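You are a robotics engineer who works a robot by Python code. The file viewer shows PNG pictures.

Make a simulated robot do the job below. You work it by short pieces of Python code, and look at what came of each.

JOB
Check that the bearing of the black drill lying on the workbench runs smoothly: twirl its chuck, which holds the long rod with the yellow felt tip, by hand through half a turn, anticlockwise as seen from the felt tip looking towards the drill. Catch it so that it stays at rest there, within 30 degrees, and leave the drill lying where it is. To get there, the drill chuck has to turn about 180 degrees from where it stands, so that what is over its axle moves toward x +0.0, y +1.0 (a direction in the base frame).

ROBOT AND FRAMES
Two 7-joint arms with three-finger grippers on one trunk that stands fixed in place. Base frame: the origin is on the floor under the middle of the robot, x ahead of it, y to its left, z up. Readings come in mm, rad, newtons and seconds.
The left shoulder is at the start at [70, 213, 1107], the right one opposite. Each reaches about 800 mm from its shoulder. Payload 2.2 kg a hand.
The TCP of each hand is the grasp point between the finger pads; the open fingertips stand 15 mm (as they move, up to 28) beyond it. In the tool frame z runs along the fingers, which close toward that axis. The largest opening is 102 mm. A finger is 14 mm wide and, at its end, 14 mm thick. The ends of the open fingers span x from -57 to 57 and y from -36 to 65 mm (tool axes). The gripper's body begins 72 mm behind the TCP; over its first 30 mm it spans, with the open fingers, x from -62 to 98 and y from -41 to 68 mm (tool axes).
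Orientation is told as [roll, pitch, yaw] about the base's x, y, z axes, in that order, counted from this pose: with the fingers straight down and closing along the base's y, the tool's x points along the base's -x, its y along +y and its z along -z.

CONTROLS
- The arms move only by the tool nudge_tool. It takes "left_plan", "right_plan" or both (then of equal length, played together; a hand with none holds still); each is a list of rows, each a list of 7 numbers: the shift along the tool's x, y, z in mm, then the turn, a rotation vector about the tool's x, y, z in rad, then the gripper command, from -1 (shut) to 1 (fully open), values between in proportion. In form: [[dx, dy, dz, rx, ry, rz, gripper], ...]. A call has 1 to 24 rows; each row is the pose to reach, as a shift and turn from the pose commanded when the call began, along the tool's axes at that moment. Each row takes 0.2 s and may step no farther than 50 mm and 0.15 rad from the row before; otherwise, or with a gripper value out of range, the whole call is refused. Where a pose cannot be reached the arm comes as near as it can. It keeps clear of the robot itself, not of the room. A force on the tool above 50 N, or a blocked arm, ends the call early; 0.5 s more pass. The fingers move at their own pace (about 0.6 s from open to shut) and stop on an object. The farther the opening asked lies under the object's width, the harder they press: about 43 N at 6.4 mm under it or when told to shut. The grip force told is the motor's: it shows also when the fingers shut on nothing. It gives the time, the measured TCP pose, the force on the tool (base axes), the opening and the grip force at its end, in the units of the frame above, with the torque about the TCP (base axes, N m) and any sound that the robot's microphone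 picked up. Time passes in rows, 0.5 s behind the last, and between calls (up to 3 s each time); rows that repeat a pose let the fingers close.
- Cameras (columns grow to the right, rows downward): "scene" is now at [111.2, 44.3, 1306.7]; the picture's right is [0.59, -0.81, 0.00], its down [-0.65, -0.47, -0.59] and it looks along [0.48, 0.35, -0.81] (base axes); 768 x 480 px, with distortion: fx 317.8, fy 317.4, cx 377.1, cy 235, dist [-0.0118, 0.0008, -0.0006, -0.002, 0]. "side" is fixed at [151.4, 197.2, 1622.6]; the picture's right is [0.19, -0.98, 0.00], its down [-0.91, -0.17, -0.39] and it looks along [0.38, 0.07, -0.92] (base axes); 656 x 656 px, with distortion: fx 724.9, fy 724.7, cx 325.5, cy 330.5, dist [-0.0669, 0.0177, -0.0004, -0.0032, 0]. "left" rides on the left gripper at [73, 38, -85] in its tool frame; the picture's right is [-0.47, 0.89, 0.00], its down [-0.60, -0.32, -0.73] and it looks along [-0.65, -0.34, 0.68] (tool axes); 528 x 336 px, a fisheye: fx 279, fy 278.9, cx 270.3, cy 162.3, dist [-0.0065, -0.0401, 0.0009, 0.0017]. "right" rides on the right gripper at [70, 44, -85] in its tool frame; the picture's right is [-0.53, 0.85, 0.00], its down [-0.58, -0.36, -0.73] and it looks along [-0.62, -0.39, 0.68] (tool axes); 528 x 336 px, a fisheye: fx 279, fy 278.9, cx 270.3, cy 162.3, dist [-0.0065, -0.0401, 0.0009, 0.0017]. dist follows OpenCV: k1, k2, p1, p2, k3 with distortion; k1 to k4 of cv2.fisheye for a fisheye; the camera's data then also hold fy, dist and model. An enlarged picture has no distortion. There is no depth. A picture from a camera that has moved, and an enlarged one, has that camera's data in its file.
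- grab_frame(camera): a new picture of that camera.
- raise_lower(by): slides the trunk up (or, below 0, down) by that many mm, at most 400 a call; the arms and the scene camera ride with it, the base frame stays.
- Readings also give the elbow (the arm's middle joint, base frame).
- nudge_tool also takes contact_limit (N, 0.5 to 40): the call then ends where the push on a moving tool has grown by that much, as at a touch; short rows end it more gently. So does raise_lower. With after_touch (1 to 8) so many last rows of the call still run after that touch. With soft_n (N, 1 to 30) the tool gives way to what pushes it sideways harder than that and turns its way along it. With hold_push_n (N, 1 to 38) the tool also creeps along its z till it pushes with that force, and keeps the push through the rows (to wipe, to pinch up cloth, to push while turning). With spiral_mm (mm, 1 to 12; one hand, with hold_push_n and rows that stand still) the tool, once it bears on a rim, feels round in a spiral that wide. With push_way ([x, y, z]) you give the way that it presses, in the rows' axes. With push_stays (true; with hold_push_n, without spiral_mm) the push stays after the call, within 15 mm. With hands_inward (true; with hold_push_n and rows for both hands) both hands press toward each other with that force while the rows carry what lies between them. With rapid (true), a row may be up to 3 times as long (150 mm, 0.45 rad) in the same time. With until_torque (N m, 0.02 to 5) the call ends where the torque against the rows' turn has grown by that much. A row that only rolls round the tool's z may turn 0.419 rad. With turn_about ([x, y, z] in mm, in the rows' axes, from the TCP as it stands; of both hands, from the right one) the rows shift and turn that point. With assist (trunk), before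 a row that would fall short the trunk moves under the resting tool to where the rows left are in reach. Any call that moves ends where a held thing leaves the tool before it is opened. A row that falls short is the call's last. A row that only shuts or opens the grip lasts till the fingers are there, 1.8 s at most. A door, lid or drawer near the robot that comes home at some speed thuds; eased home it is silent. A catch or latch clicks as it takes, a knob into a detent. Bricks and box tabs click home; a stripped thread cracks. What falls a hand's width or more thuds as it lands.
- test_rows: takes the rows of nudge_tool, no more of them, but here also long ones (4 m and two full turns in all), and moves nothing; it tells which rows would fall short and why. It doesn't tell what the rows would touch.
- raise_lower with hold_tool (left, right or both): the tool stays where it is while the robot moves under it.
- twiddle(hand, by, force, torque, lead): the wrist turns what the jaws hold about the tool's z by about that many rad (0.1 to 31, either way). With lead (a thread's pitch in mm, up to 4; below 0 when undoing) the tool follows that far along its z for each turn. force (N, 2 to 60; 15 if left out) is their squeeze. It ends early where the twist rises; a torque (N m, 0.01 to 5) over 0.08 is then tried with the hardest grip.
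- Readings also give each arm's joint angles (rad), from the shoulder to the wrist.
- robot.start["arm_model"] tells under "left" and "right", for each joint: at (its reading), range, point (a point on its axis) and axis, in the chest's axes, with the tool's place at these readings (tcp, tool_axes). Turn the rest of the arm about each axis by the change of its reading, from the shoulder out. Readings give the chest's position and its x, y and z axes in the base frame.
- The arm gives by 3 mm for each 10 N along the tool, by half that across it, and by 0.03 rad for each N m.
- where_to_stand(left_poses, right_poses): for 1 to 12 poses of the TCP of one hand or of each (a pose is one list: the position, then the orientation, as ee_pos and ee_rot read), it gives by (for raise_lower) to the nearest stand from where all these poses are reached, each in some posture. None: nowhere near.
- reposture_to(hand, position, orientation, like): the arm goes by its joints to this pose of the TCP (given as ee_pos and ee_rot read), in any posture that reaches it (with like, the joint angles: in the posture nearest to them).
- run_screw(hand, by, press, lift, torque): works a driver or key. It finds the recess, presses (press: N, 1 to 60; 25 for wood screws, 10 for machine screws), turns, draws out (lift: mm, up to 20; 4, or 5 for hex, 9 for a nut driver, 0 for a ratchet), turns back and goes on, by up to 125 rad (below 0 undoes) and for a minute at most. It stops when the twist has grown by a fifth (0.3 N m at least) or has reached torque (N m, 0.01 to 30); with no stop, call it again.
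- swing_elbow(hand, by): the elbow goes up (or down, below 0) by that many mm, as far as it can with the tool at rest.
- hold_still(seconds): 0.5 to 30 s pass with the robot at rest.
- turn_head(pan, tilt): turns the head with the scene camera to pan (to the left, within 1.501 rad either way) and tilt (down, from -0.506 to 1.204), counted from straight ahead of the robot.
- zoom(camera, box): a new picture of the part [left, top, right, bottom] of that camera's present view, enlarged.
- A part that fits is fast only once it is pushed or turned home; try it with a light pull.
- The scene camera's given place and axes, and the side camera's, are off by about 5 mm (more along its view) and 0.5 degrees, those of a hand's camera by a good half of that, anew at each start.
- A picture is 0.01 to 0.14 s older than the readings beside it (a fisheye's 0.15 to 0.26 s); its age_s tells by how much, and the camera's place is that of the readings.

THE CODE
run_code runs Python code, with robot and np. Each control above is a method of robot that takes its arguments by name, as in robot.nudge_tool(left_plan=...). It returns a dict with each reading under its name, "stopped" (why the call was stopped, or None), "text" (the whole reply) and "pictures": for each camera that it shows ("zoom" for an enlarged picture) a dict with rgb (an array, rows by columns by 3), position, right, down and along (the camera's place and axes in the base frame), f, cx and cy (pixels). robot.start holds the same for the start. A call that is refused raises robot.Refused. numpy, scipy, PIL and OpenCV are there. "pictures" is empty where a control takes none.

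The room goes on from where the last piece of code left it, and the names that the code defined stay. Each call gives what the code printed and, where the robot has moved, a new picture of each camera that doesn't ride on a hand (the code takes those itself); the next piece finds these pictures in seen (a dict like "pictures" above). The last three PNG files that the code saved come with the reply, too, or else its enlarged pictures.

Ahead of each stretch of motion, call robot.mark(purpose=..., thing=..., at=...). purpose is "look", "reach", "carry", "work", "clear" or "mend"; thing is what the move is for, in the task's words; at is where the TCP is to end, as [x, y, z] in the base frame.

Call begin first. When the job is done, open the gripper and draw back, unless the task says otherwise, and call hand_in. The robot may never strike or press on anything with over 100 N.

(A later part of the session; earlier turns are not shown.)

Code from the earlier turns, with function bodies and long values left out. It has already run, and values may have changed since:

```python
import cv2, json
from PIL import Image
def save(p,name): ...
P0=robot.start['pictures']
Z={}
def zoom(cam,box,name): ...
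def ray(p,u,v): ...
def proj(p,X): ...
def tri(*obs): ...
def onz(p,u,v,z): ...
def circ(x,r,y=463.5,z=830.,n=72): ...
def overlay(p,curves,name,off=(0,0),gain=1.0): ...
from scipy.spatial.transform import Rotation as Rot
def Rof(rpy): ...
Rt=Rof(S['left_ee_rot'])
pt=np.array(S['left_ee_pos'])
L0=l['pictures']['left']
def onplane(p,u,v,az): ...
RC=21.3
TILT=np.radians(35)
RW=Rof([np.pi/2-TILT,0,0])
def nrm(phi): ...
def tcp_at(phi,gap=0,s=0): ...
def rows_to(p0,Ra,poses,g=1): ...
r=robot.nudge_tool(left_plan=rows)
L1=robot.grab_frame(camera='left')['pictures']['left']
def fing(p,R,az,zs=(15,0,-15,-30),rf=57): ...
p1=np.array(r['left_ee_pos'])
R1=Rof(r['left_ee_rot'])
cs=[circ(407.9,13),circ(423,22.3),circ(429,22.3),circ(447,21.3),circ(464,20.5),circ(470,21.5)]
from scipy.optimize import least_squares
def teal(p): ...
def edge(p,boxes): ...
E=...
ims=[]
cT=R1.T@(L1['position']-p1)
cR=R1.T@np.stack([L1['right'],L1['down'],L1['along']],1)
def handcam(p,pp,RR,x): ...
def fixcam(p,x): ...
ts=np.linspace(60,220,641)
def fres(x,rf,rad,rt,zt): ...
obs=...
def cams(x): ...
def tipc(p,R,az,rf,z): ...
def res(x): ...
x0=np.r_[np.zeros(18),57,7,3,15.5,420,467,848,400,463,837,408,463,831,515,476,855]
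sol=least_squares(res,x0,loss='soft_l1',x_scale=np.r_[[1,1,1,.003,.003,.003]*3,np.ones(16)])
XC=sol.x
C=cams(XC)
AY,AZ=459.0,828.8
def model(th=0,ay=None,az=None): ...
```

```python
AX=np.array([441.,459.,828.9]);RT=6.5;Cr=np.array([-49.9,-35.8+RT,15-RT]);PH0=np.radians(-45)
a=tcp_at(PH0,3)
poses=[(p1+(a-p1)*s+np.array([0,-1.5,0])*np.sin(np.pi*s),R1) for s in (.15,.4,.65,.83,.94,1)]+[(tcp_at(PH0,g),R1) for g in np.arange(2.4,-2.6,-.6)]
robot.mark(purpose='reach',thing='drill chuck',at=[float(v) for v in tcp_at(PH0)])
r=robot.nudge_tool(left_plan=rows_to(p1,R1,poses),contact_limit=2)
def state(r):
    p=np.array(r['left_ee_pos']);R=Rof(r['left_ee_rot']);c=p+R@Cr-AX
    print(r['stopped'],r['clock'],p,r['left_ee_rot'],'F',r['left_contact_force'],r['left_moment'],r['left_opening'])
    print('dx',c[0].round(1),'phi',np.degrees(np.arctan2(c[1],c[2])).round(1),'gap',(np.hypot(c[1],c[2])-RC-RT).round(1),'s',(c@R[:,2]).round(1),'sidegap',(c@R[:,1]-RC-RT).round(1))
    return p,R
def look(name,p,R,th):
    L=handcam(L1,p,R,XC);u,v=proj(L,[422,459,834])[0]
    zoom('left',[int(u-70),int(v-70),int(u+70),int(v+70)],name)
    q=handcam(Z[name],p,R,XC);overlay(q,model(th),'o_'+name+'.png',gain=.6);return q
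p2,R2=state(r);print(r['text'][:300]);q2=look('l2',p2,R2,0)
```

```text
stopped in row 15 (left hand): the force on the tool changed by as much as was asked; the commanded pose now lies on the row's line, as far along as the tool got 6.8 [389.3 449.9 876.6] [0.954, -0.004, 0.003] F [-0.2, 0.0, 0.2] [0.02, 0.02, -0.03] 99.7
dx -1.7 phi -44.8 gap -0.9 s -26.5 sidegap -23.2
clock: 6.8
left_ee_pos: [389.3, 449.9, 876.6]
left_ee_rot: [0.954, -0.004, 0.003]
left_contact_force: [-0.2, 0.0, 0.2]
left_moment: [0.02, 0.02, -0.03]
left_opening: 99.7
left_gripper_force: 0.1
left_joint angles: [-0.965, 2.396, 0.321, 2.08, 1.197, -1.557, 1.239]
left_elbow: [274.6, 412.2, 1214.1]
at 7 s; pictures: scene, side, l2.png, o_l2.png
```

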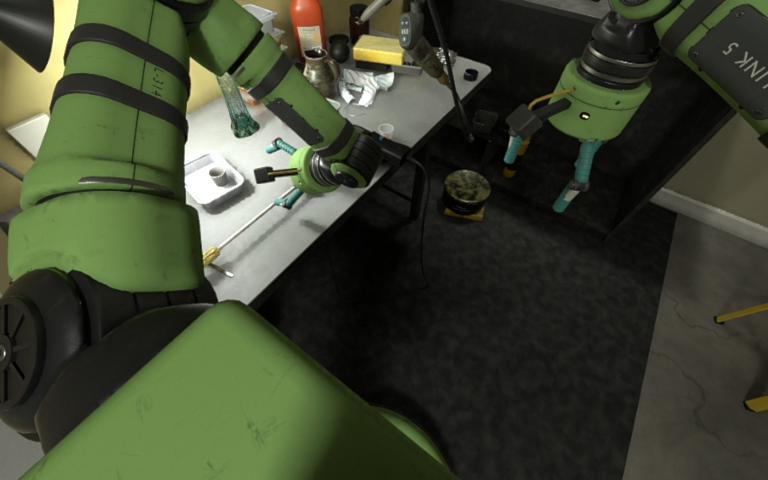

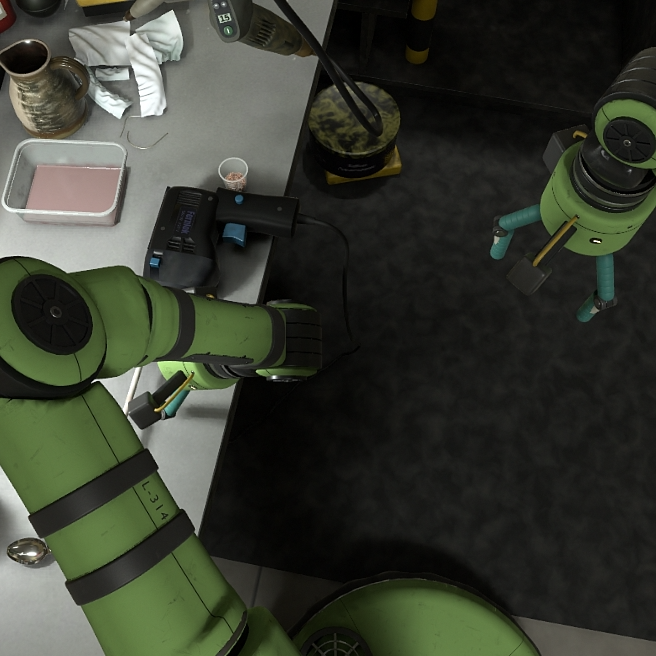

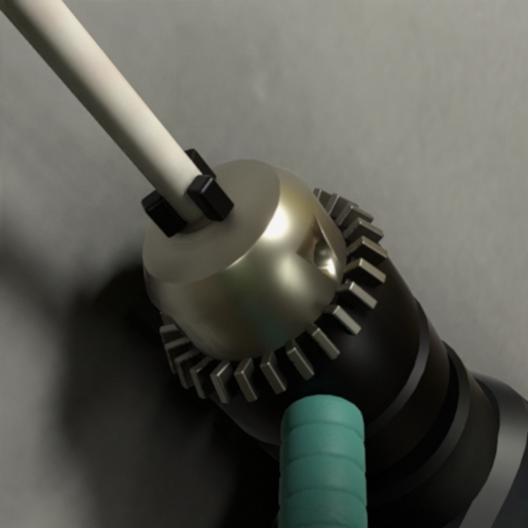

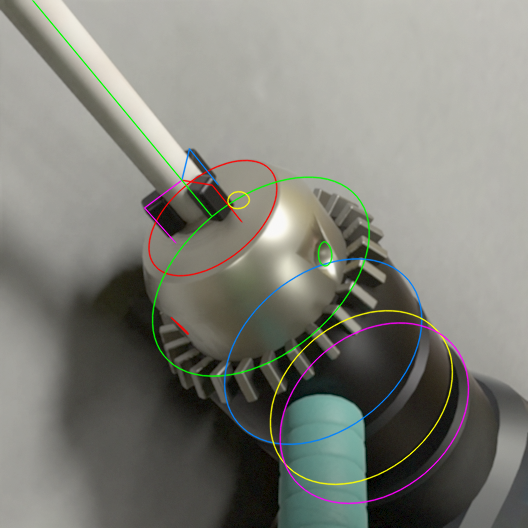

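```python
N=16
ph=np.radians(-44.8)+np.radians(44.8)*np.cumsum([.3,.7]+[1]*(N-3)+[.6])/(N-3+1.6)
off=p2-tcp_at(np.radians(-44.8),-.9)
poses=[(tcp_at(f,-.9)+off*(1-(i+1)/N),R2) for i,f in enumerate(ph)]
robot.mark(purpose='work',thing='drill chuck',at=[float(v) for v in tcp_at(TILT,0,28)])
r=robot.nudge_tool(left_plan=rows_to(p2,R2,poses),hold_push_n=3,push_way=[float(v) for v in R2.T@-nrm(np.radians(-25))])
p3,R3=state(r);q3=look('l3',p3,R3,58)
```

```text
None 10.4 [392.8 468.1 883.7] [0.962, -0.006, -0.004] F [0.2, -1.0, 2.5] [-0.1, -0.2, -0.06] 99.7
dx 1.8 phi -1.9 gap -1.6 s -15.7 sidegap -6.8
at 10 s; pictures: scene, side, l3.png, o_l3.png
```

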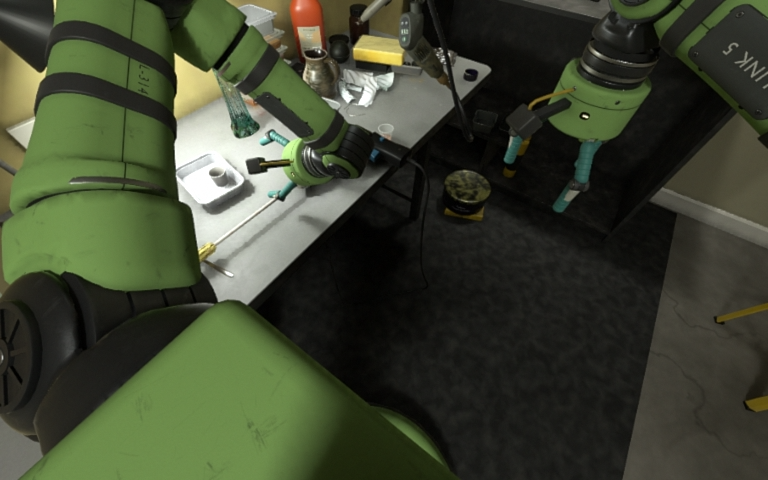

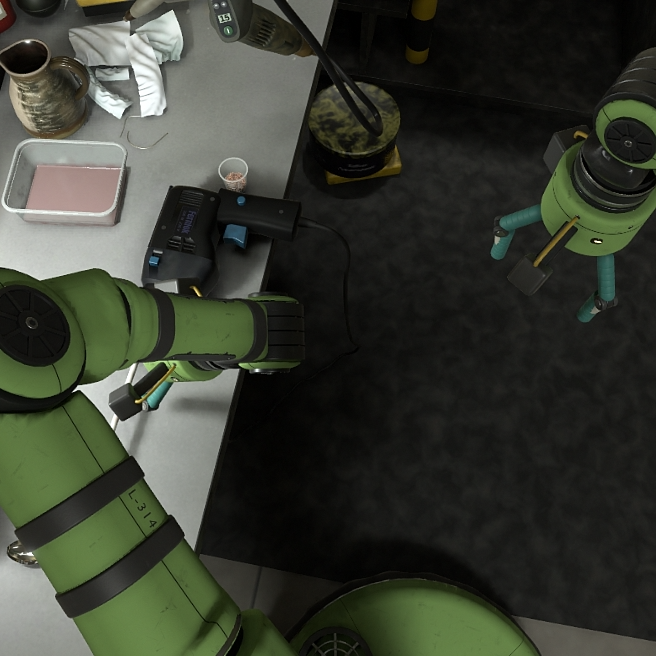

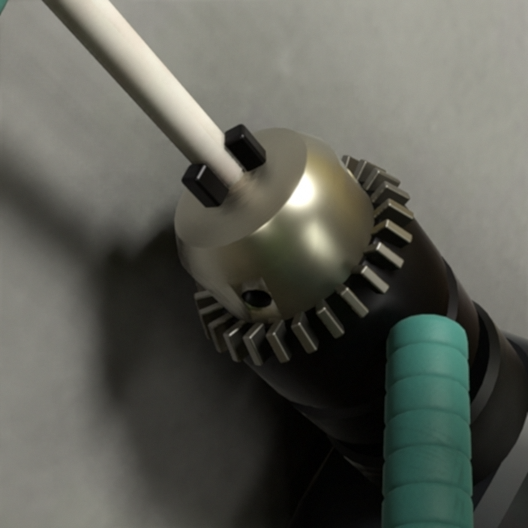

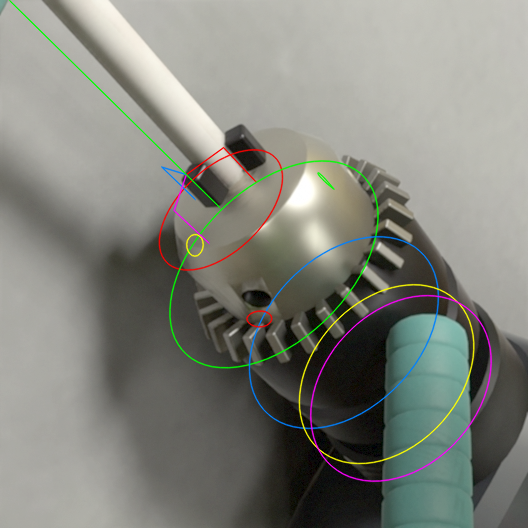

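```python
def chuckpose(q,face,rodpt):
    f=onz(q,*face,828.9);g=onz(q,*rodpt,828.4);d=f-g;d[2]=0;d/=np.linalg.norm(d);return f,d
def model2(f,d,th):
    Rz=Rot.from_rotvec([0,0,np.arctan2(d[1],d[0])]).as_matrix()
    return [(c-[409.1,AY,AZ])@Rz.T+f for c in model(th)]
def ang(q,uv,f,d,ax,rad):
    e=np.array([-d[1],d[0],0]);t=np.radians(np.arange(-180,180,.5))
    X=f+d*ax+rad*(np.outer(np.sin(t),e)+np.outer(np.cos(t),[0,0,1]))
    er=np.linalg.norm(proj(q,X)-uv,axis=1);return np.degrees(t[er.argmin()]),er.min().round(1)
print(chuckpose(q2,(212,220),(21,3)))
f3,d3=chuckpose(q3,(241,187),(66,3));print(f3,d3,np.degrees(np.arctan2(d3[1],d3[0])))
print('hole',ang(q3,(257,298),f3,d3,11.4,16.5))
th=ang(q3,(257,298),f3,d3,11.4,16.5)[0]+120-14.5;print(th)
overlay(q3,model2(f3,d3,th),'o1.png',gain=.6)
zoom('side',[120,170,320,370],'s_drill1')
Image.fromarray(np.hstack([Z['s_drill0']['rgb'],Z['s_drill1']['rgb']])).save('cmp.png')
zoom('scene',[180,230,240,275],'c_tip1')
```

```text
(array([409.6, 458.6, 828.9]), array([1.   , 0.021, 0.   ]))
[410.1 464.2 828.9] [ 1.    -0.012  0.   ] -0.6740368979845053
hole (np.float64(-62.0), np.float64(5.6))
43.5
at 10 s; pictures: s_drill1.png, cmp.png, c_tip1.png
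```

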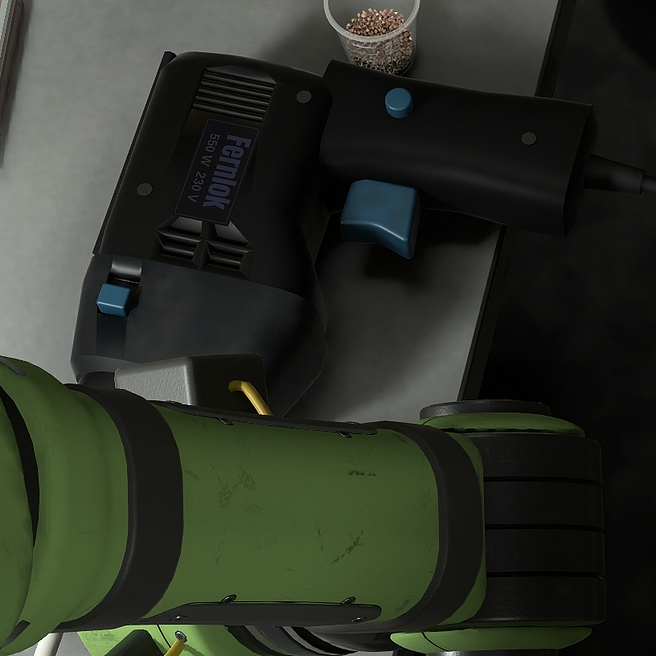

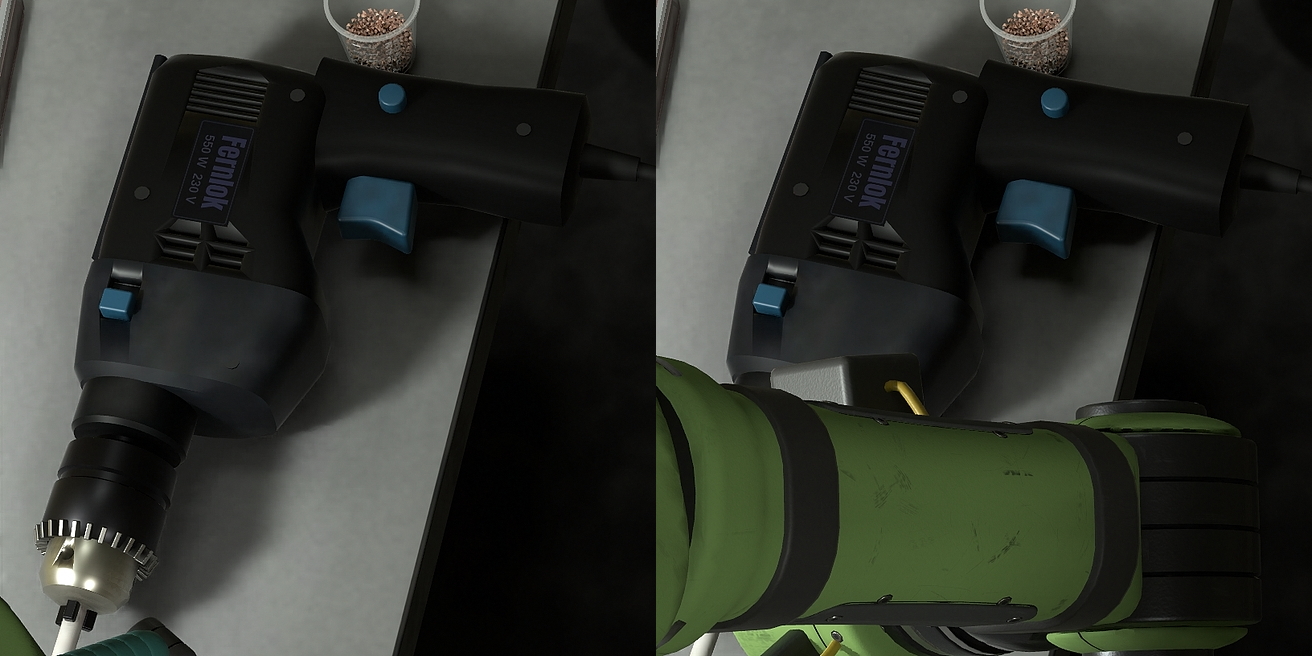

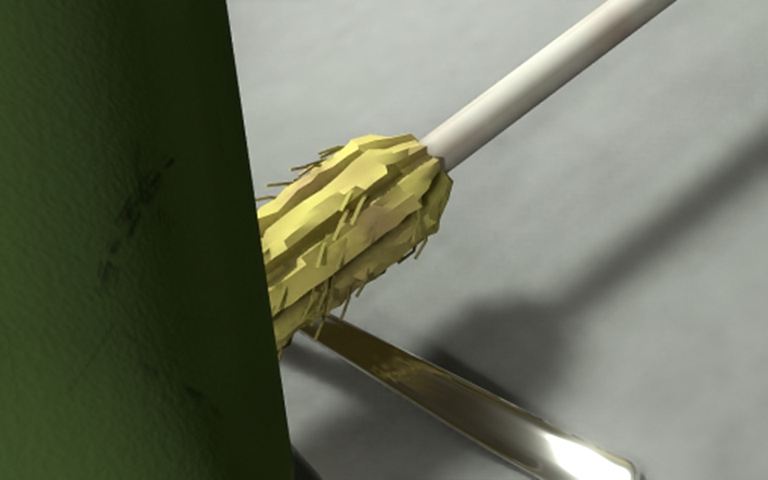

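```python
AX=np.array([441.,463.2,828.9]);state(r)
c=p3+R3@Cr-AX;f0=np.arctan2(c[1],c[2]);rad=np.hypot(c[1],c[2])
N=18
w=np.cumsum([.3,.7]+[1]*(N-3)+[.6])/(N-3+1.6)
poses=[(p3+rad*(nrm(f0+(TILT-f0)*s)-nrm(f0))+[-1*s,0,0],R3) for s in w]
robot.mark(purpose='work',thing='drill chuck',at=[float(v) for v in tcp_at(TILT,0,28)])
r=robot.nudge_tool(left_plan=rows_to(p3,R3,poses),hold_push_n=2.2,push_way=[float(v) for v in R3.T@-nrm(np.radians(14))])
p4,R4=state(r);q4=look('l4',p4,R4,104)
```

```text
None 10.4 [392.8 468.1 883.7] [0.962, -0.006, -0.004] F [0.2, -1.0, 2.5] [-0.1, -0.2, -0.06] 99.7
dx 1.8 phi -11.0 gap -1.1 s -19.1 sidegap -9.2
None 14.3 [391.  489.5 878.7] [0.96, -0.001, 0.0] F [-0.2, 0.5, 2.0] [-0.04, -0.17, 0.02] 99.7
dx -0.1 phi 38.1 gap -1.1 s 1.5 sidegap -1.2
at 14 s; pictures: scene, side, l4.png, o_l4.png
```

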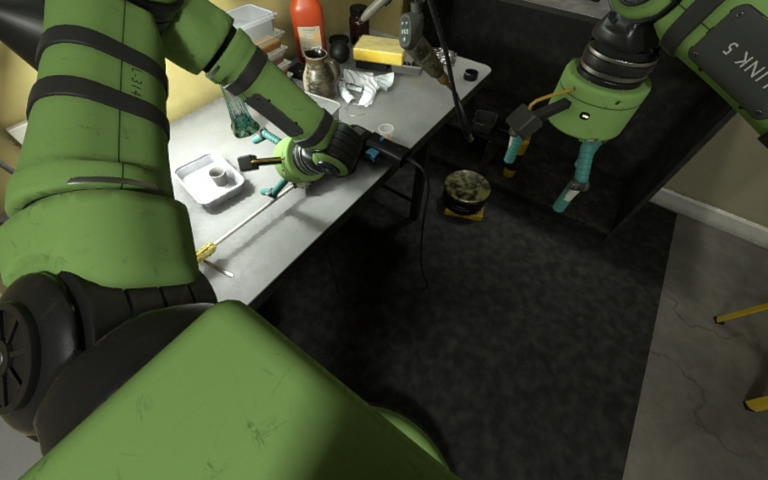

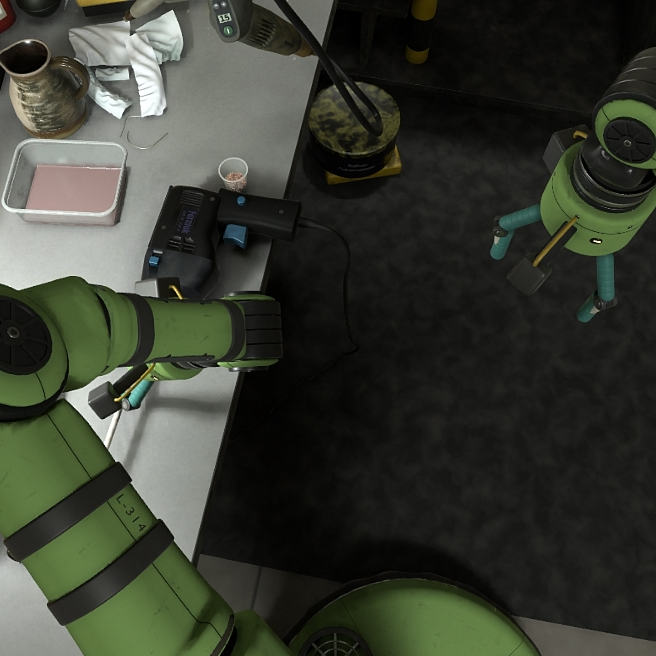

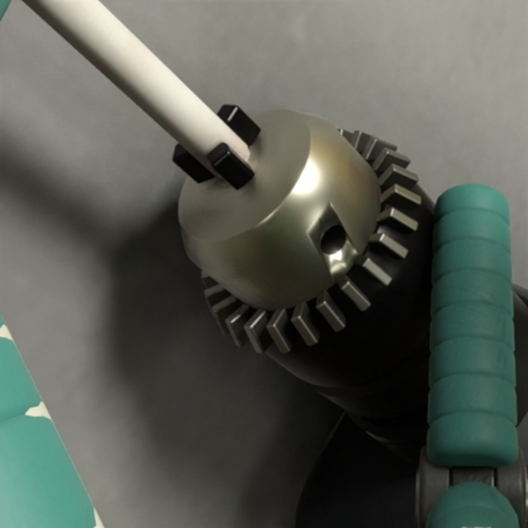

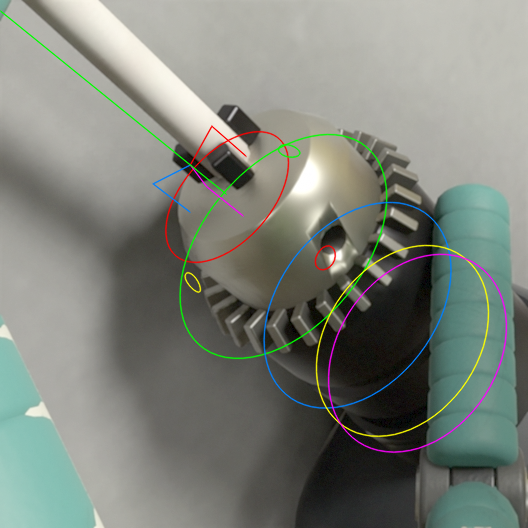

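```python
f4,d4=chuckpose(q4,(244,174),(48,3));h=ang(q4,(333,238),f4,d4,10.8,17.3);th4=h[0]+120-14.5;print(f4,d4,h,th4)
Ls=min(np.radians(180-th4)*21.2,28.5);print(Ls)
w=np.cumsum([.3,.7]+[1]*14+[.8,.6,.4,.2]);w/=w[-1]
poses=[(p4+RW[:,2]*Ls*s,R4) for s in w]
robot.mark(purpose='work',thing='drill chuck',at=[float(v) for v in poses[-1][0]])
r=robot.nudge_tool(left_plan=rows_to(p4,R4,poses),hold_push_n=2.0,push_way=[0,-1,0])
p5,R5=state(r);q5=look('l5',p5,R5,180)
overlay(q5,model2(f4,d4,180),'o_l5.png',gain=.6)
```

```text
[409.6 463.4 828.9] [ 1.    -0.011  0.   ] (np.float64(-5.5), np.float64(7.1)) 100.0
28.5
None 19.0 [390.2 513.  863.8] [0.958, -0.002, 0.001] F [0.6, 1.5, 2.3] [-0.07, -0.14, 0.04] 99.7
dx -0.8 phi 81.3 gap 12.6 s 29.1 sidegap 0.2
at 19 s; pictures: scene, side, l5.png, o_l5.png
```

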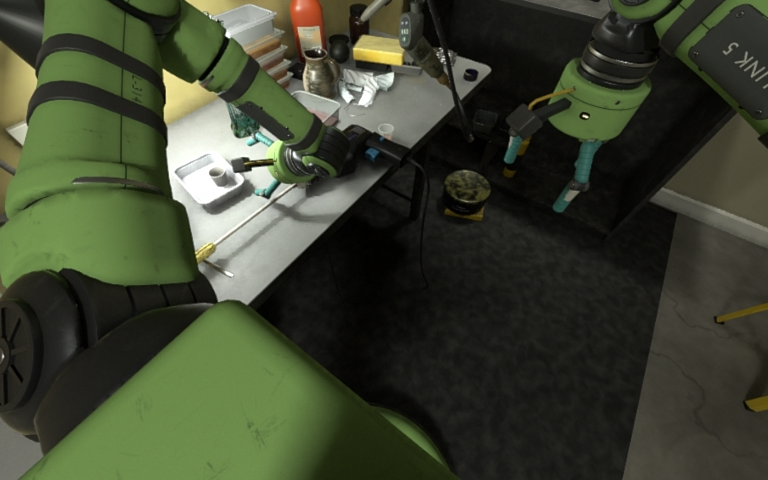

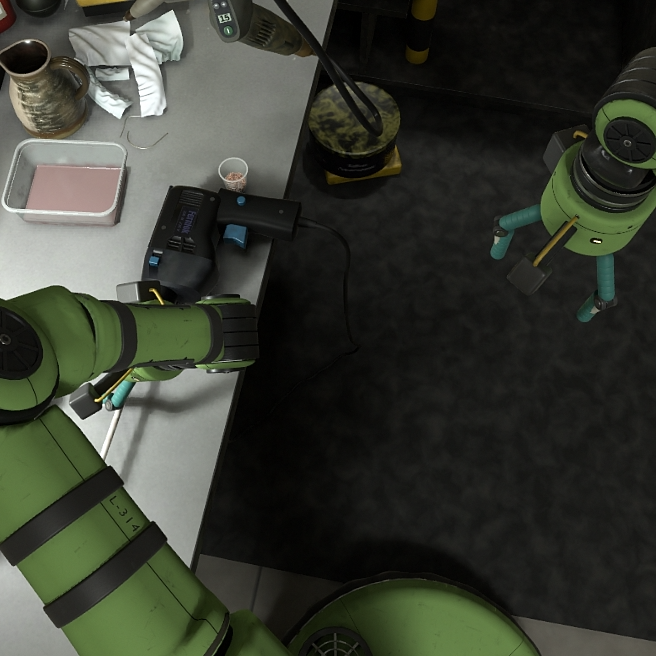

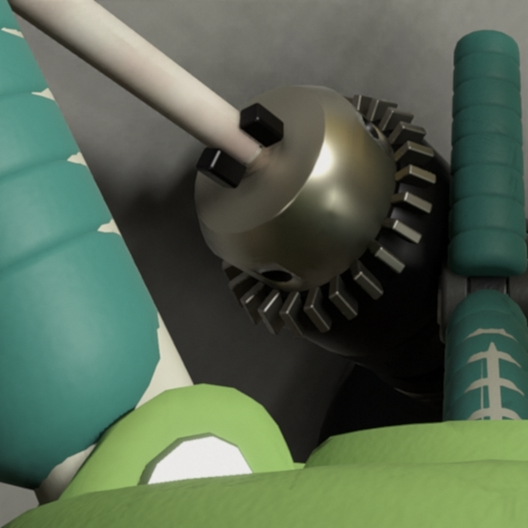

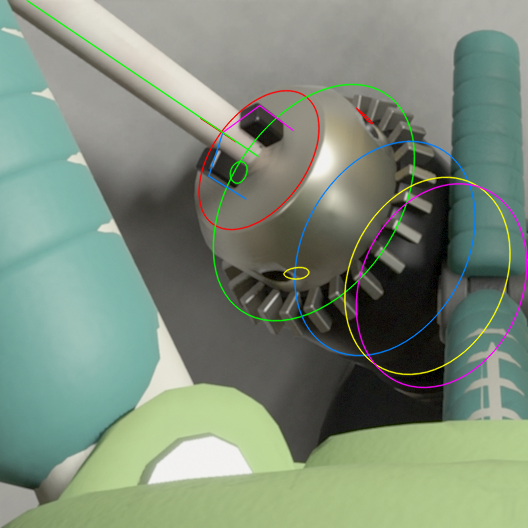

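```python
f5,d5=chuckpose(q5,(261,159),(48,3));print(f5,d5)
print('hole3',ang(q5,(274,275),f5,d4,10.5,17.3),'hole2',ang(q5,(372,130),f5,d4,10.5,17.3))
def jaws(f,d,th):
    e=np.array([-d[1],d[0],0]);up=np.array([0,0,1.]);cs=[]
    for k in range(3):
        a=np.radians(th+120*k);n=e*np.sin(a)+up*np.cos(a);t=e*np.cos(a)-up*np.sin(a)
        cs.append(np.array([f+d*x+n*rr+t*tt for x,rr,tt in ((-9,3.7,-2),(-9,7.3,-2),(0,7.3,-2),(0,7.3,2),(-9,7.3,2),(-9,7.3,-2),(-9,7.3,2),(-9,3.7,2))]))
    return cs
ims=[]
for th in (160,170,180):
    overlay(q5,jaws(f5,d4,th),'t.png',gain=.5);ims.append(np.array(Image.open('t.png').crop((170,70,330,230)).resize((480,480),Image.LANCZOS)))
overlay(q2,jaws(np.array([409.6,458.6,828.9]),np.array([1,0.01,0]),0),'t.png',gain=.5);ims.append(np.array(Image.open('t.png').crop((110,120,270,280)).resize((480,480),Image.LANCZOS)))
Image.fromarray(np.hstack(ims)).save('t.png')
```

```text
[410.5 463.3 828.9] [ 0.999 -0.039  0.   ]
hole3 (np.float64(-59.5), np.float64(8.9)) hole2 (np.float64(59.00000000000001), np.float64(4.4))
at 19 s; pictures: t.png
```

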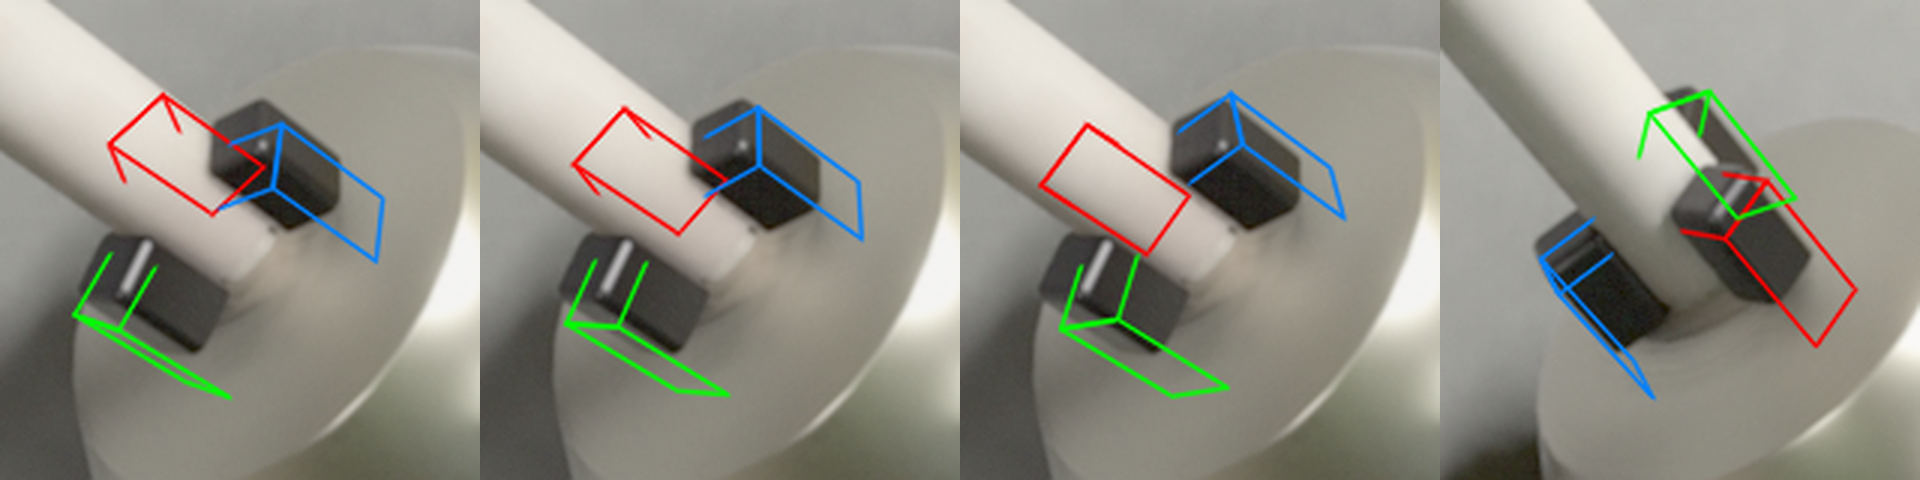

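```python
n=RW[:,1]
pts=[p5+n*g for g in (.5,1.2,2.2,4,8)]
a=pts[-1];b=a+n*35;e=np.array([370,465,975.]);c_=e+np.array([8,30,-30])
for s in (.07,.17,.3,.45,.6,.74,.86,.95,1):
    pts.append((1-s)**3*a+3*s*(1-s)**2*b+3*s*s*(1-s)*c_+s**3*e)
rows=rows_to(p5,R5,[(p,R5) for p in pts])
t=robot.test_rows(left_plan=rows)['text'];print(t)
if 'every row' in t:
    robot.mark(purpose='clear',thing='drill chuck',at=[float(v) for v in e])
    r=robot.nudge_tool(left_plan=rows)
    p6,R6=state(r)
    u,v=proj(handcam(L1,p6,R6,XC),[420,463,834])[0]
    BOX=[int(u-45),int(v-45),int(u+45),int(v+45)]
    zoom('left',BOX,'l6');q6=handcam(Z['l6'],p6,R6,XC)
    overlay(q6,model2(f4,d4,180),'o_l6.png',gain=.6)
```

```text
every row is in reach
None 22.3 [371.6 465.9 974.5] [0.961, 0.001, -0.001] F [0.5, -0.7, 0.1] [-0.02, 0.0, 0.0] 99.7
dx -19.5 phi -3.5 gap 89.1 s -72.7 sidegap 63.7
at 22 s; pictures: scene, side, l6.png, o_l6.png
```

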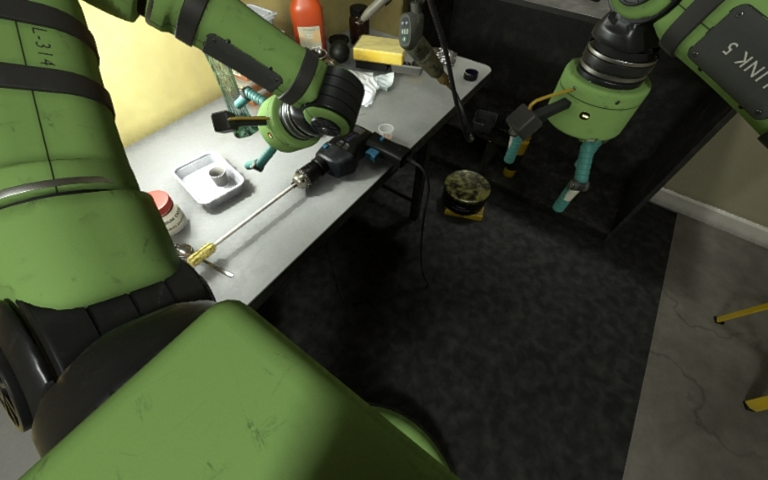

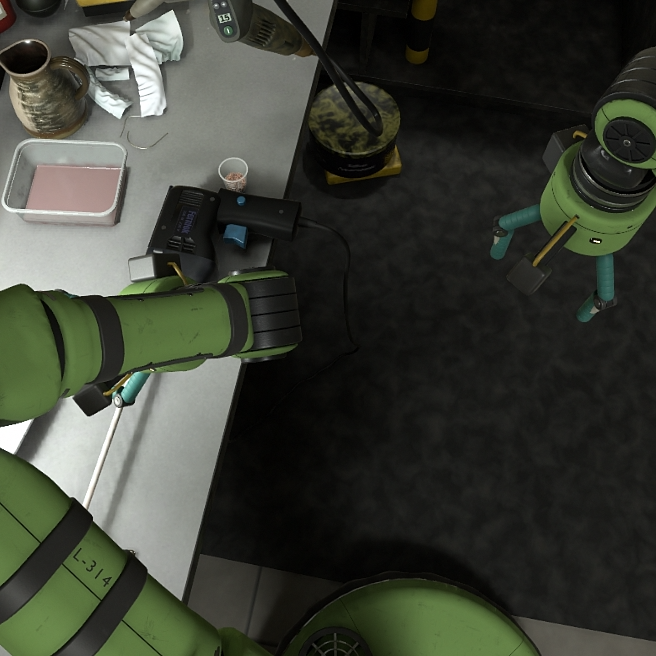

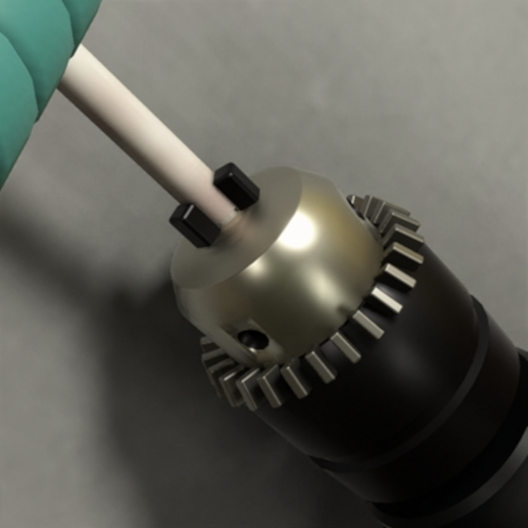

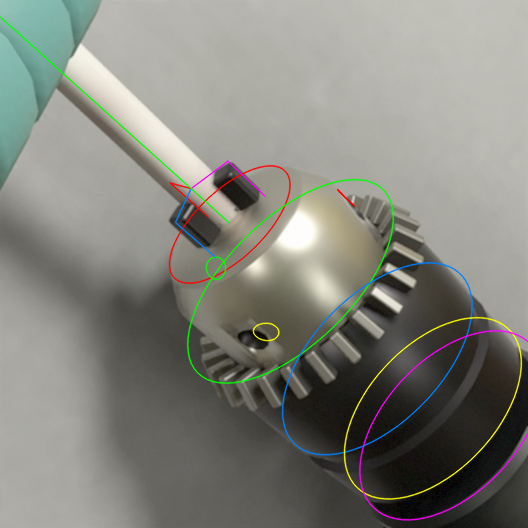

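```python
robot.hold_still(seconds=3)
zoom('left',BOX,'l7');zoom('scene',[270,140,350,210],'c_ch7');zoom('scene',[180,230,240,275],'c_tip7')
Image.fromarray(np.hstack([Z['l6']['rgb'],Z['l7']['rgb']])).save('a.png')
Image.fromarray(np.hstack([Z['z2']['rgb'],Z['c_ch7']['rgb']])).save('b.png')
Image.fromarray(np.hstack([Z['c_tip0']['rgb'][60:420,150:560],Z['c_tip1']['rgb'][60:420,110:520],Z['c_tip7']['rgb'][60:420,110:520]])).save('c.png')
f6,d6=chuckpose(q6,(237,227),(68,65));print(f6,ang(q6,(252,339),f6,d4,10.5,17.3))
```

```text
[411.2 463.7 828.9] (np.float64(-56.5), np.float64(4.3))
at 25 s; pictures: scene, side, a.png, b.png, c.png
```

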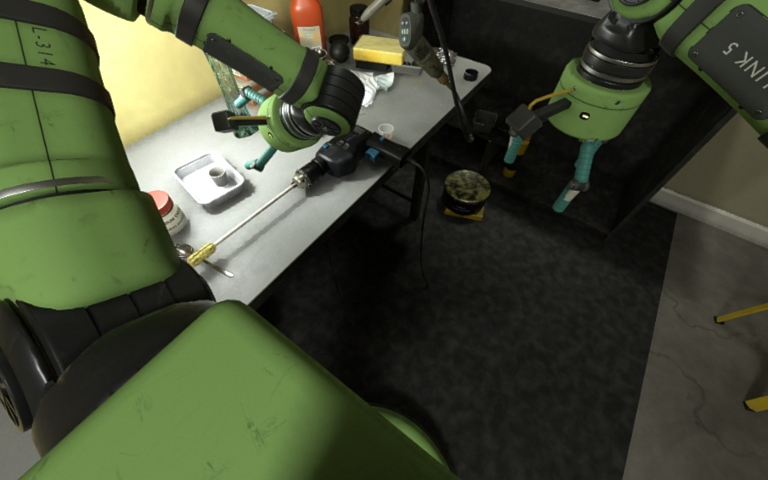

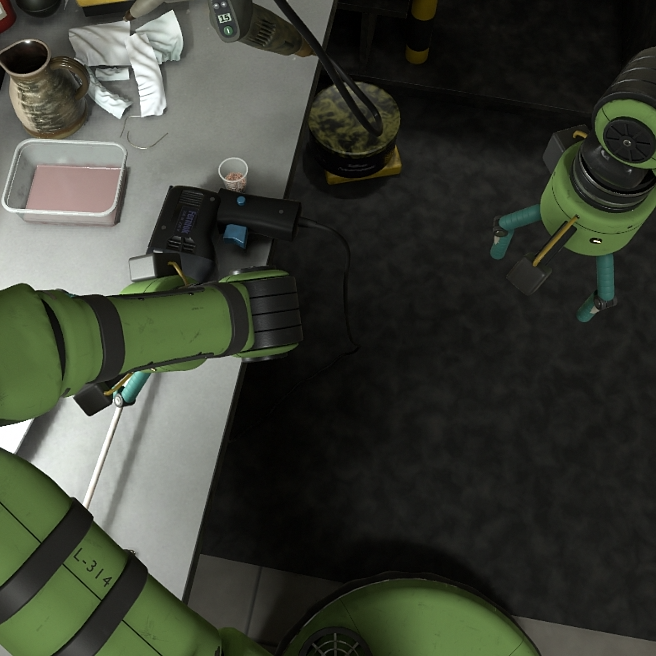

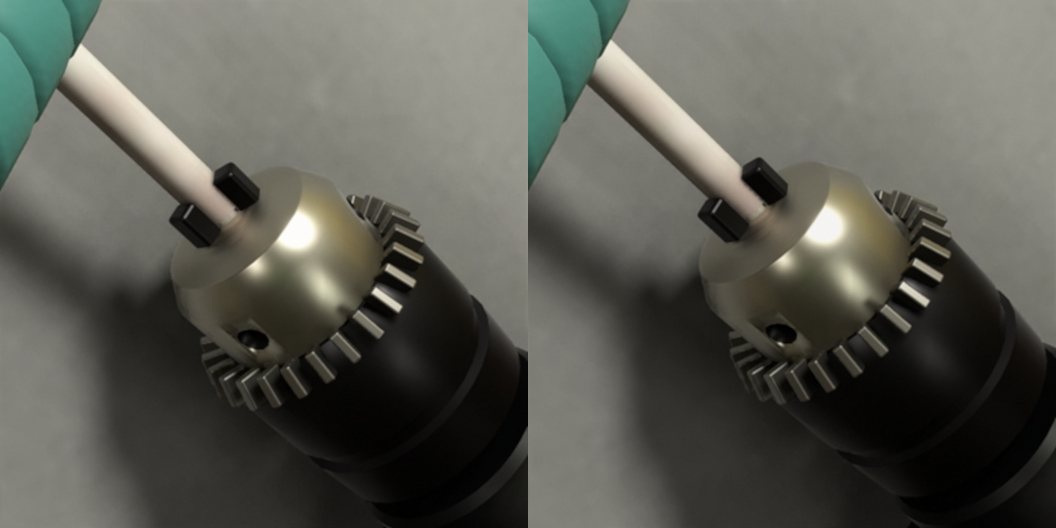

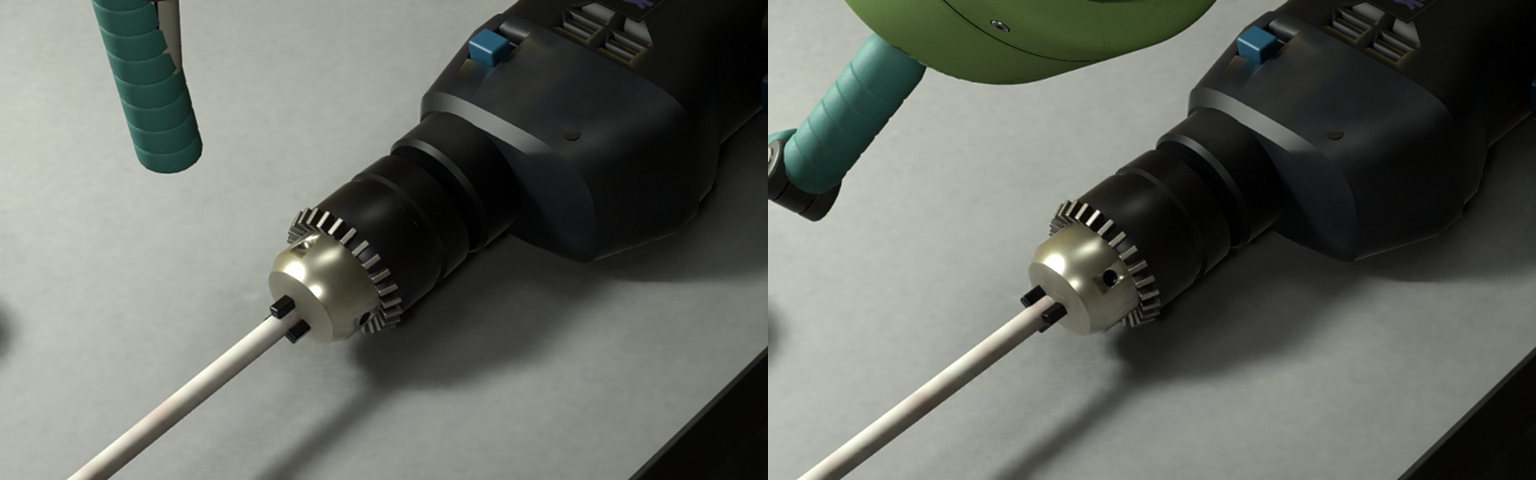

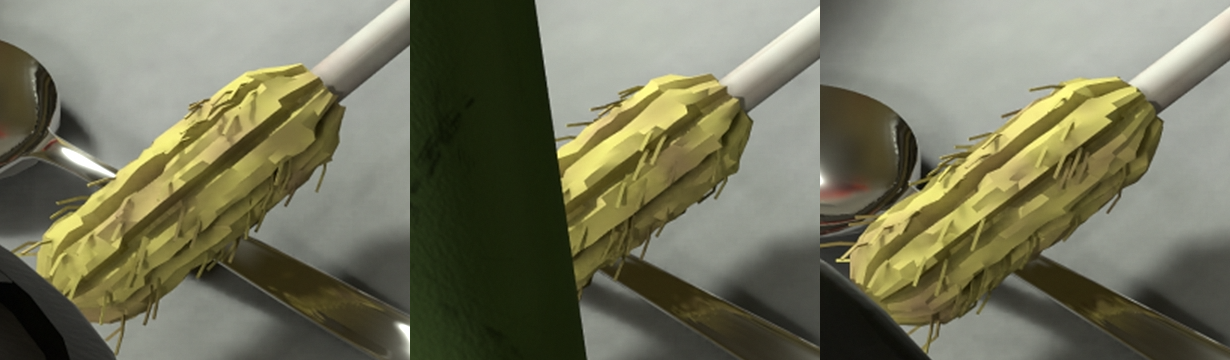

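Request:
hand_in()

```text
Handed in.
```

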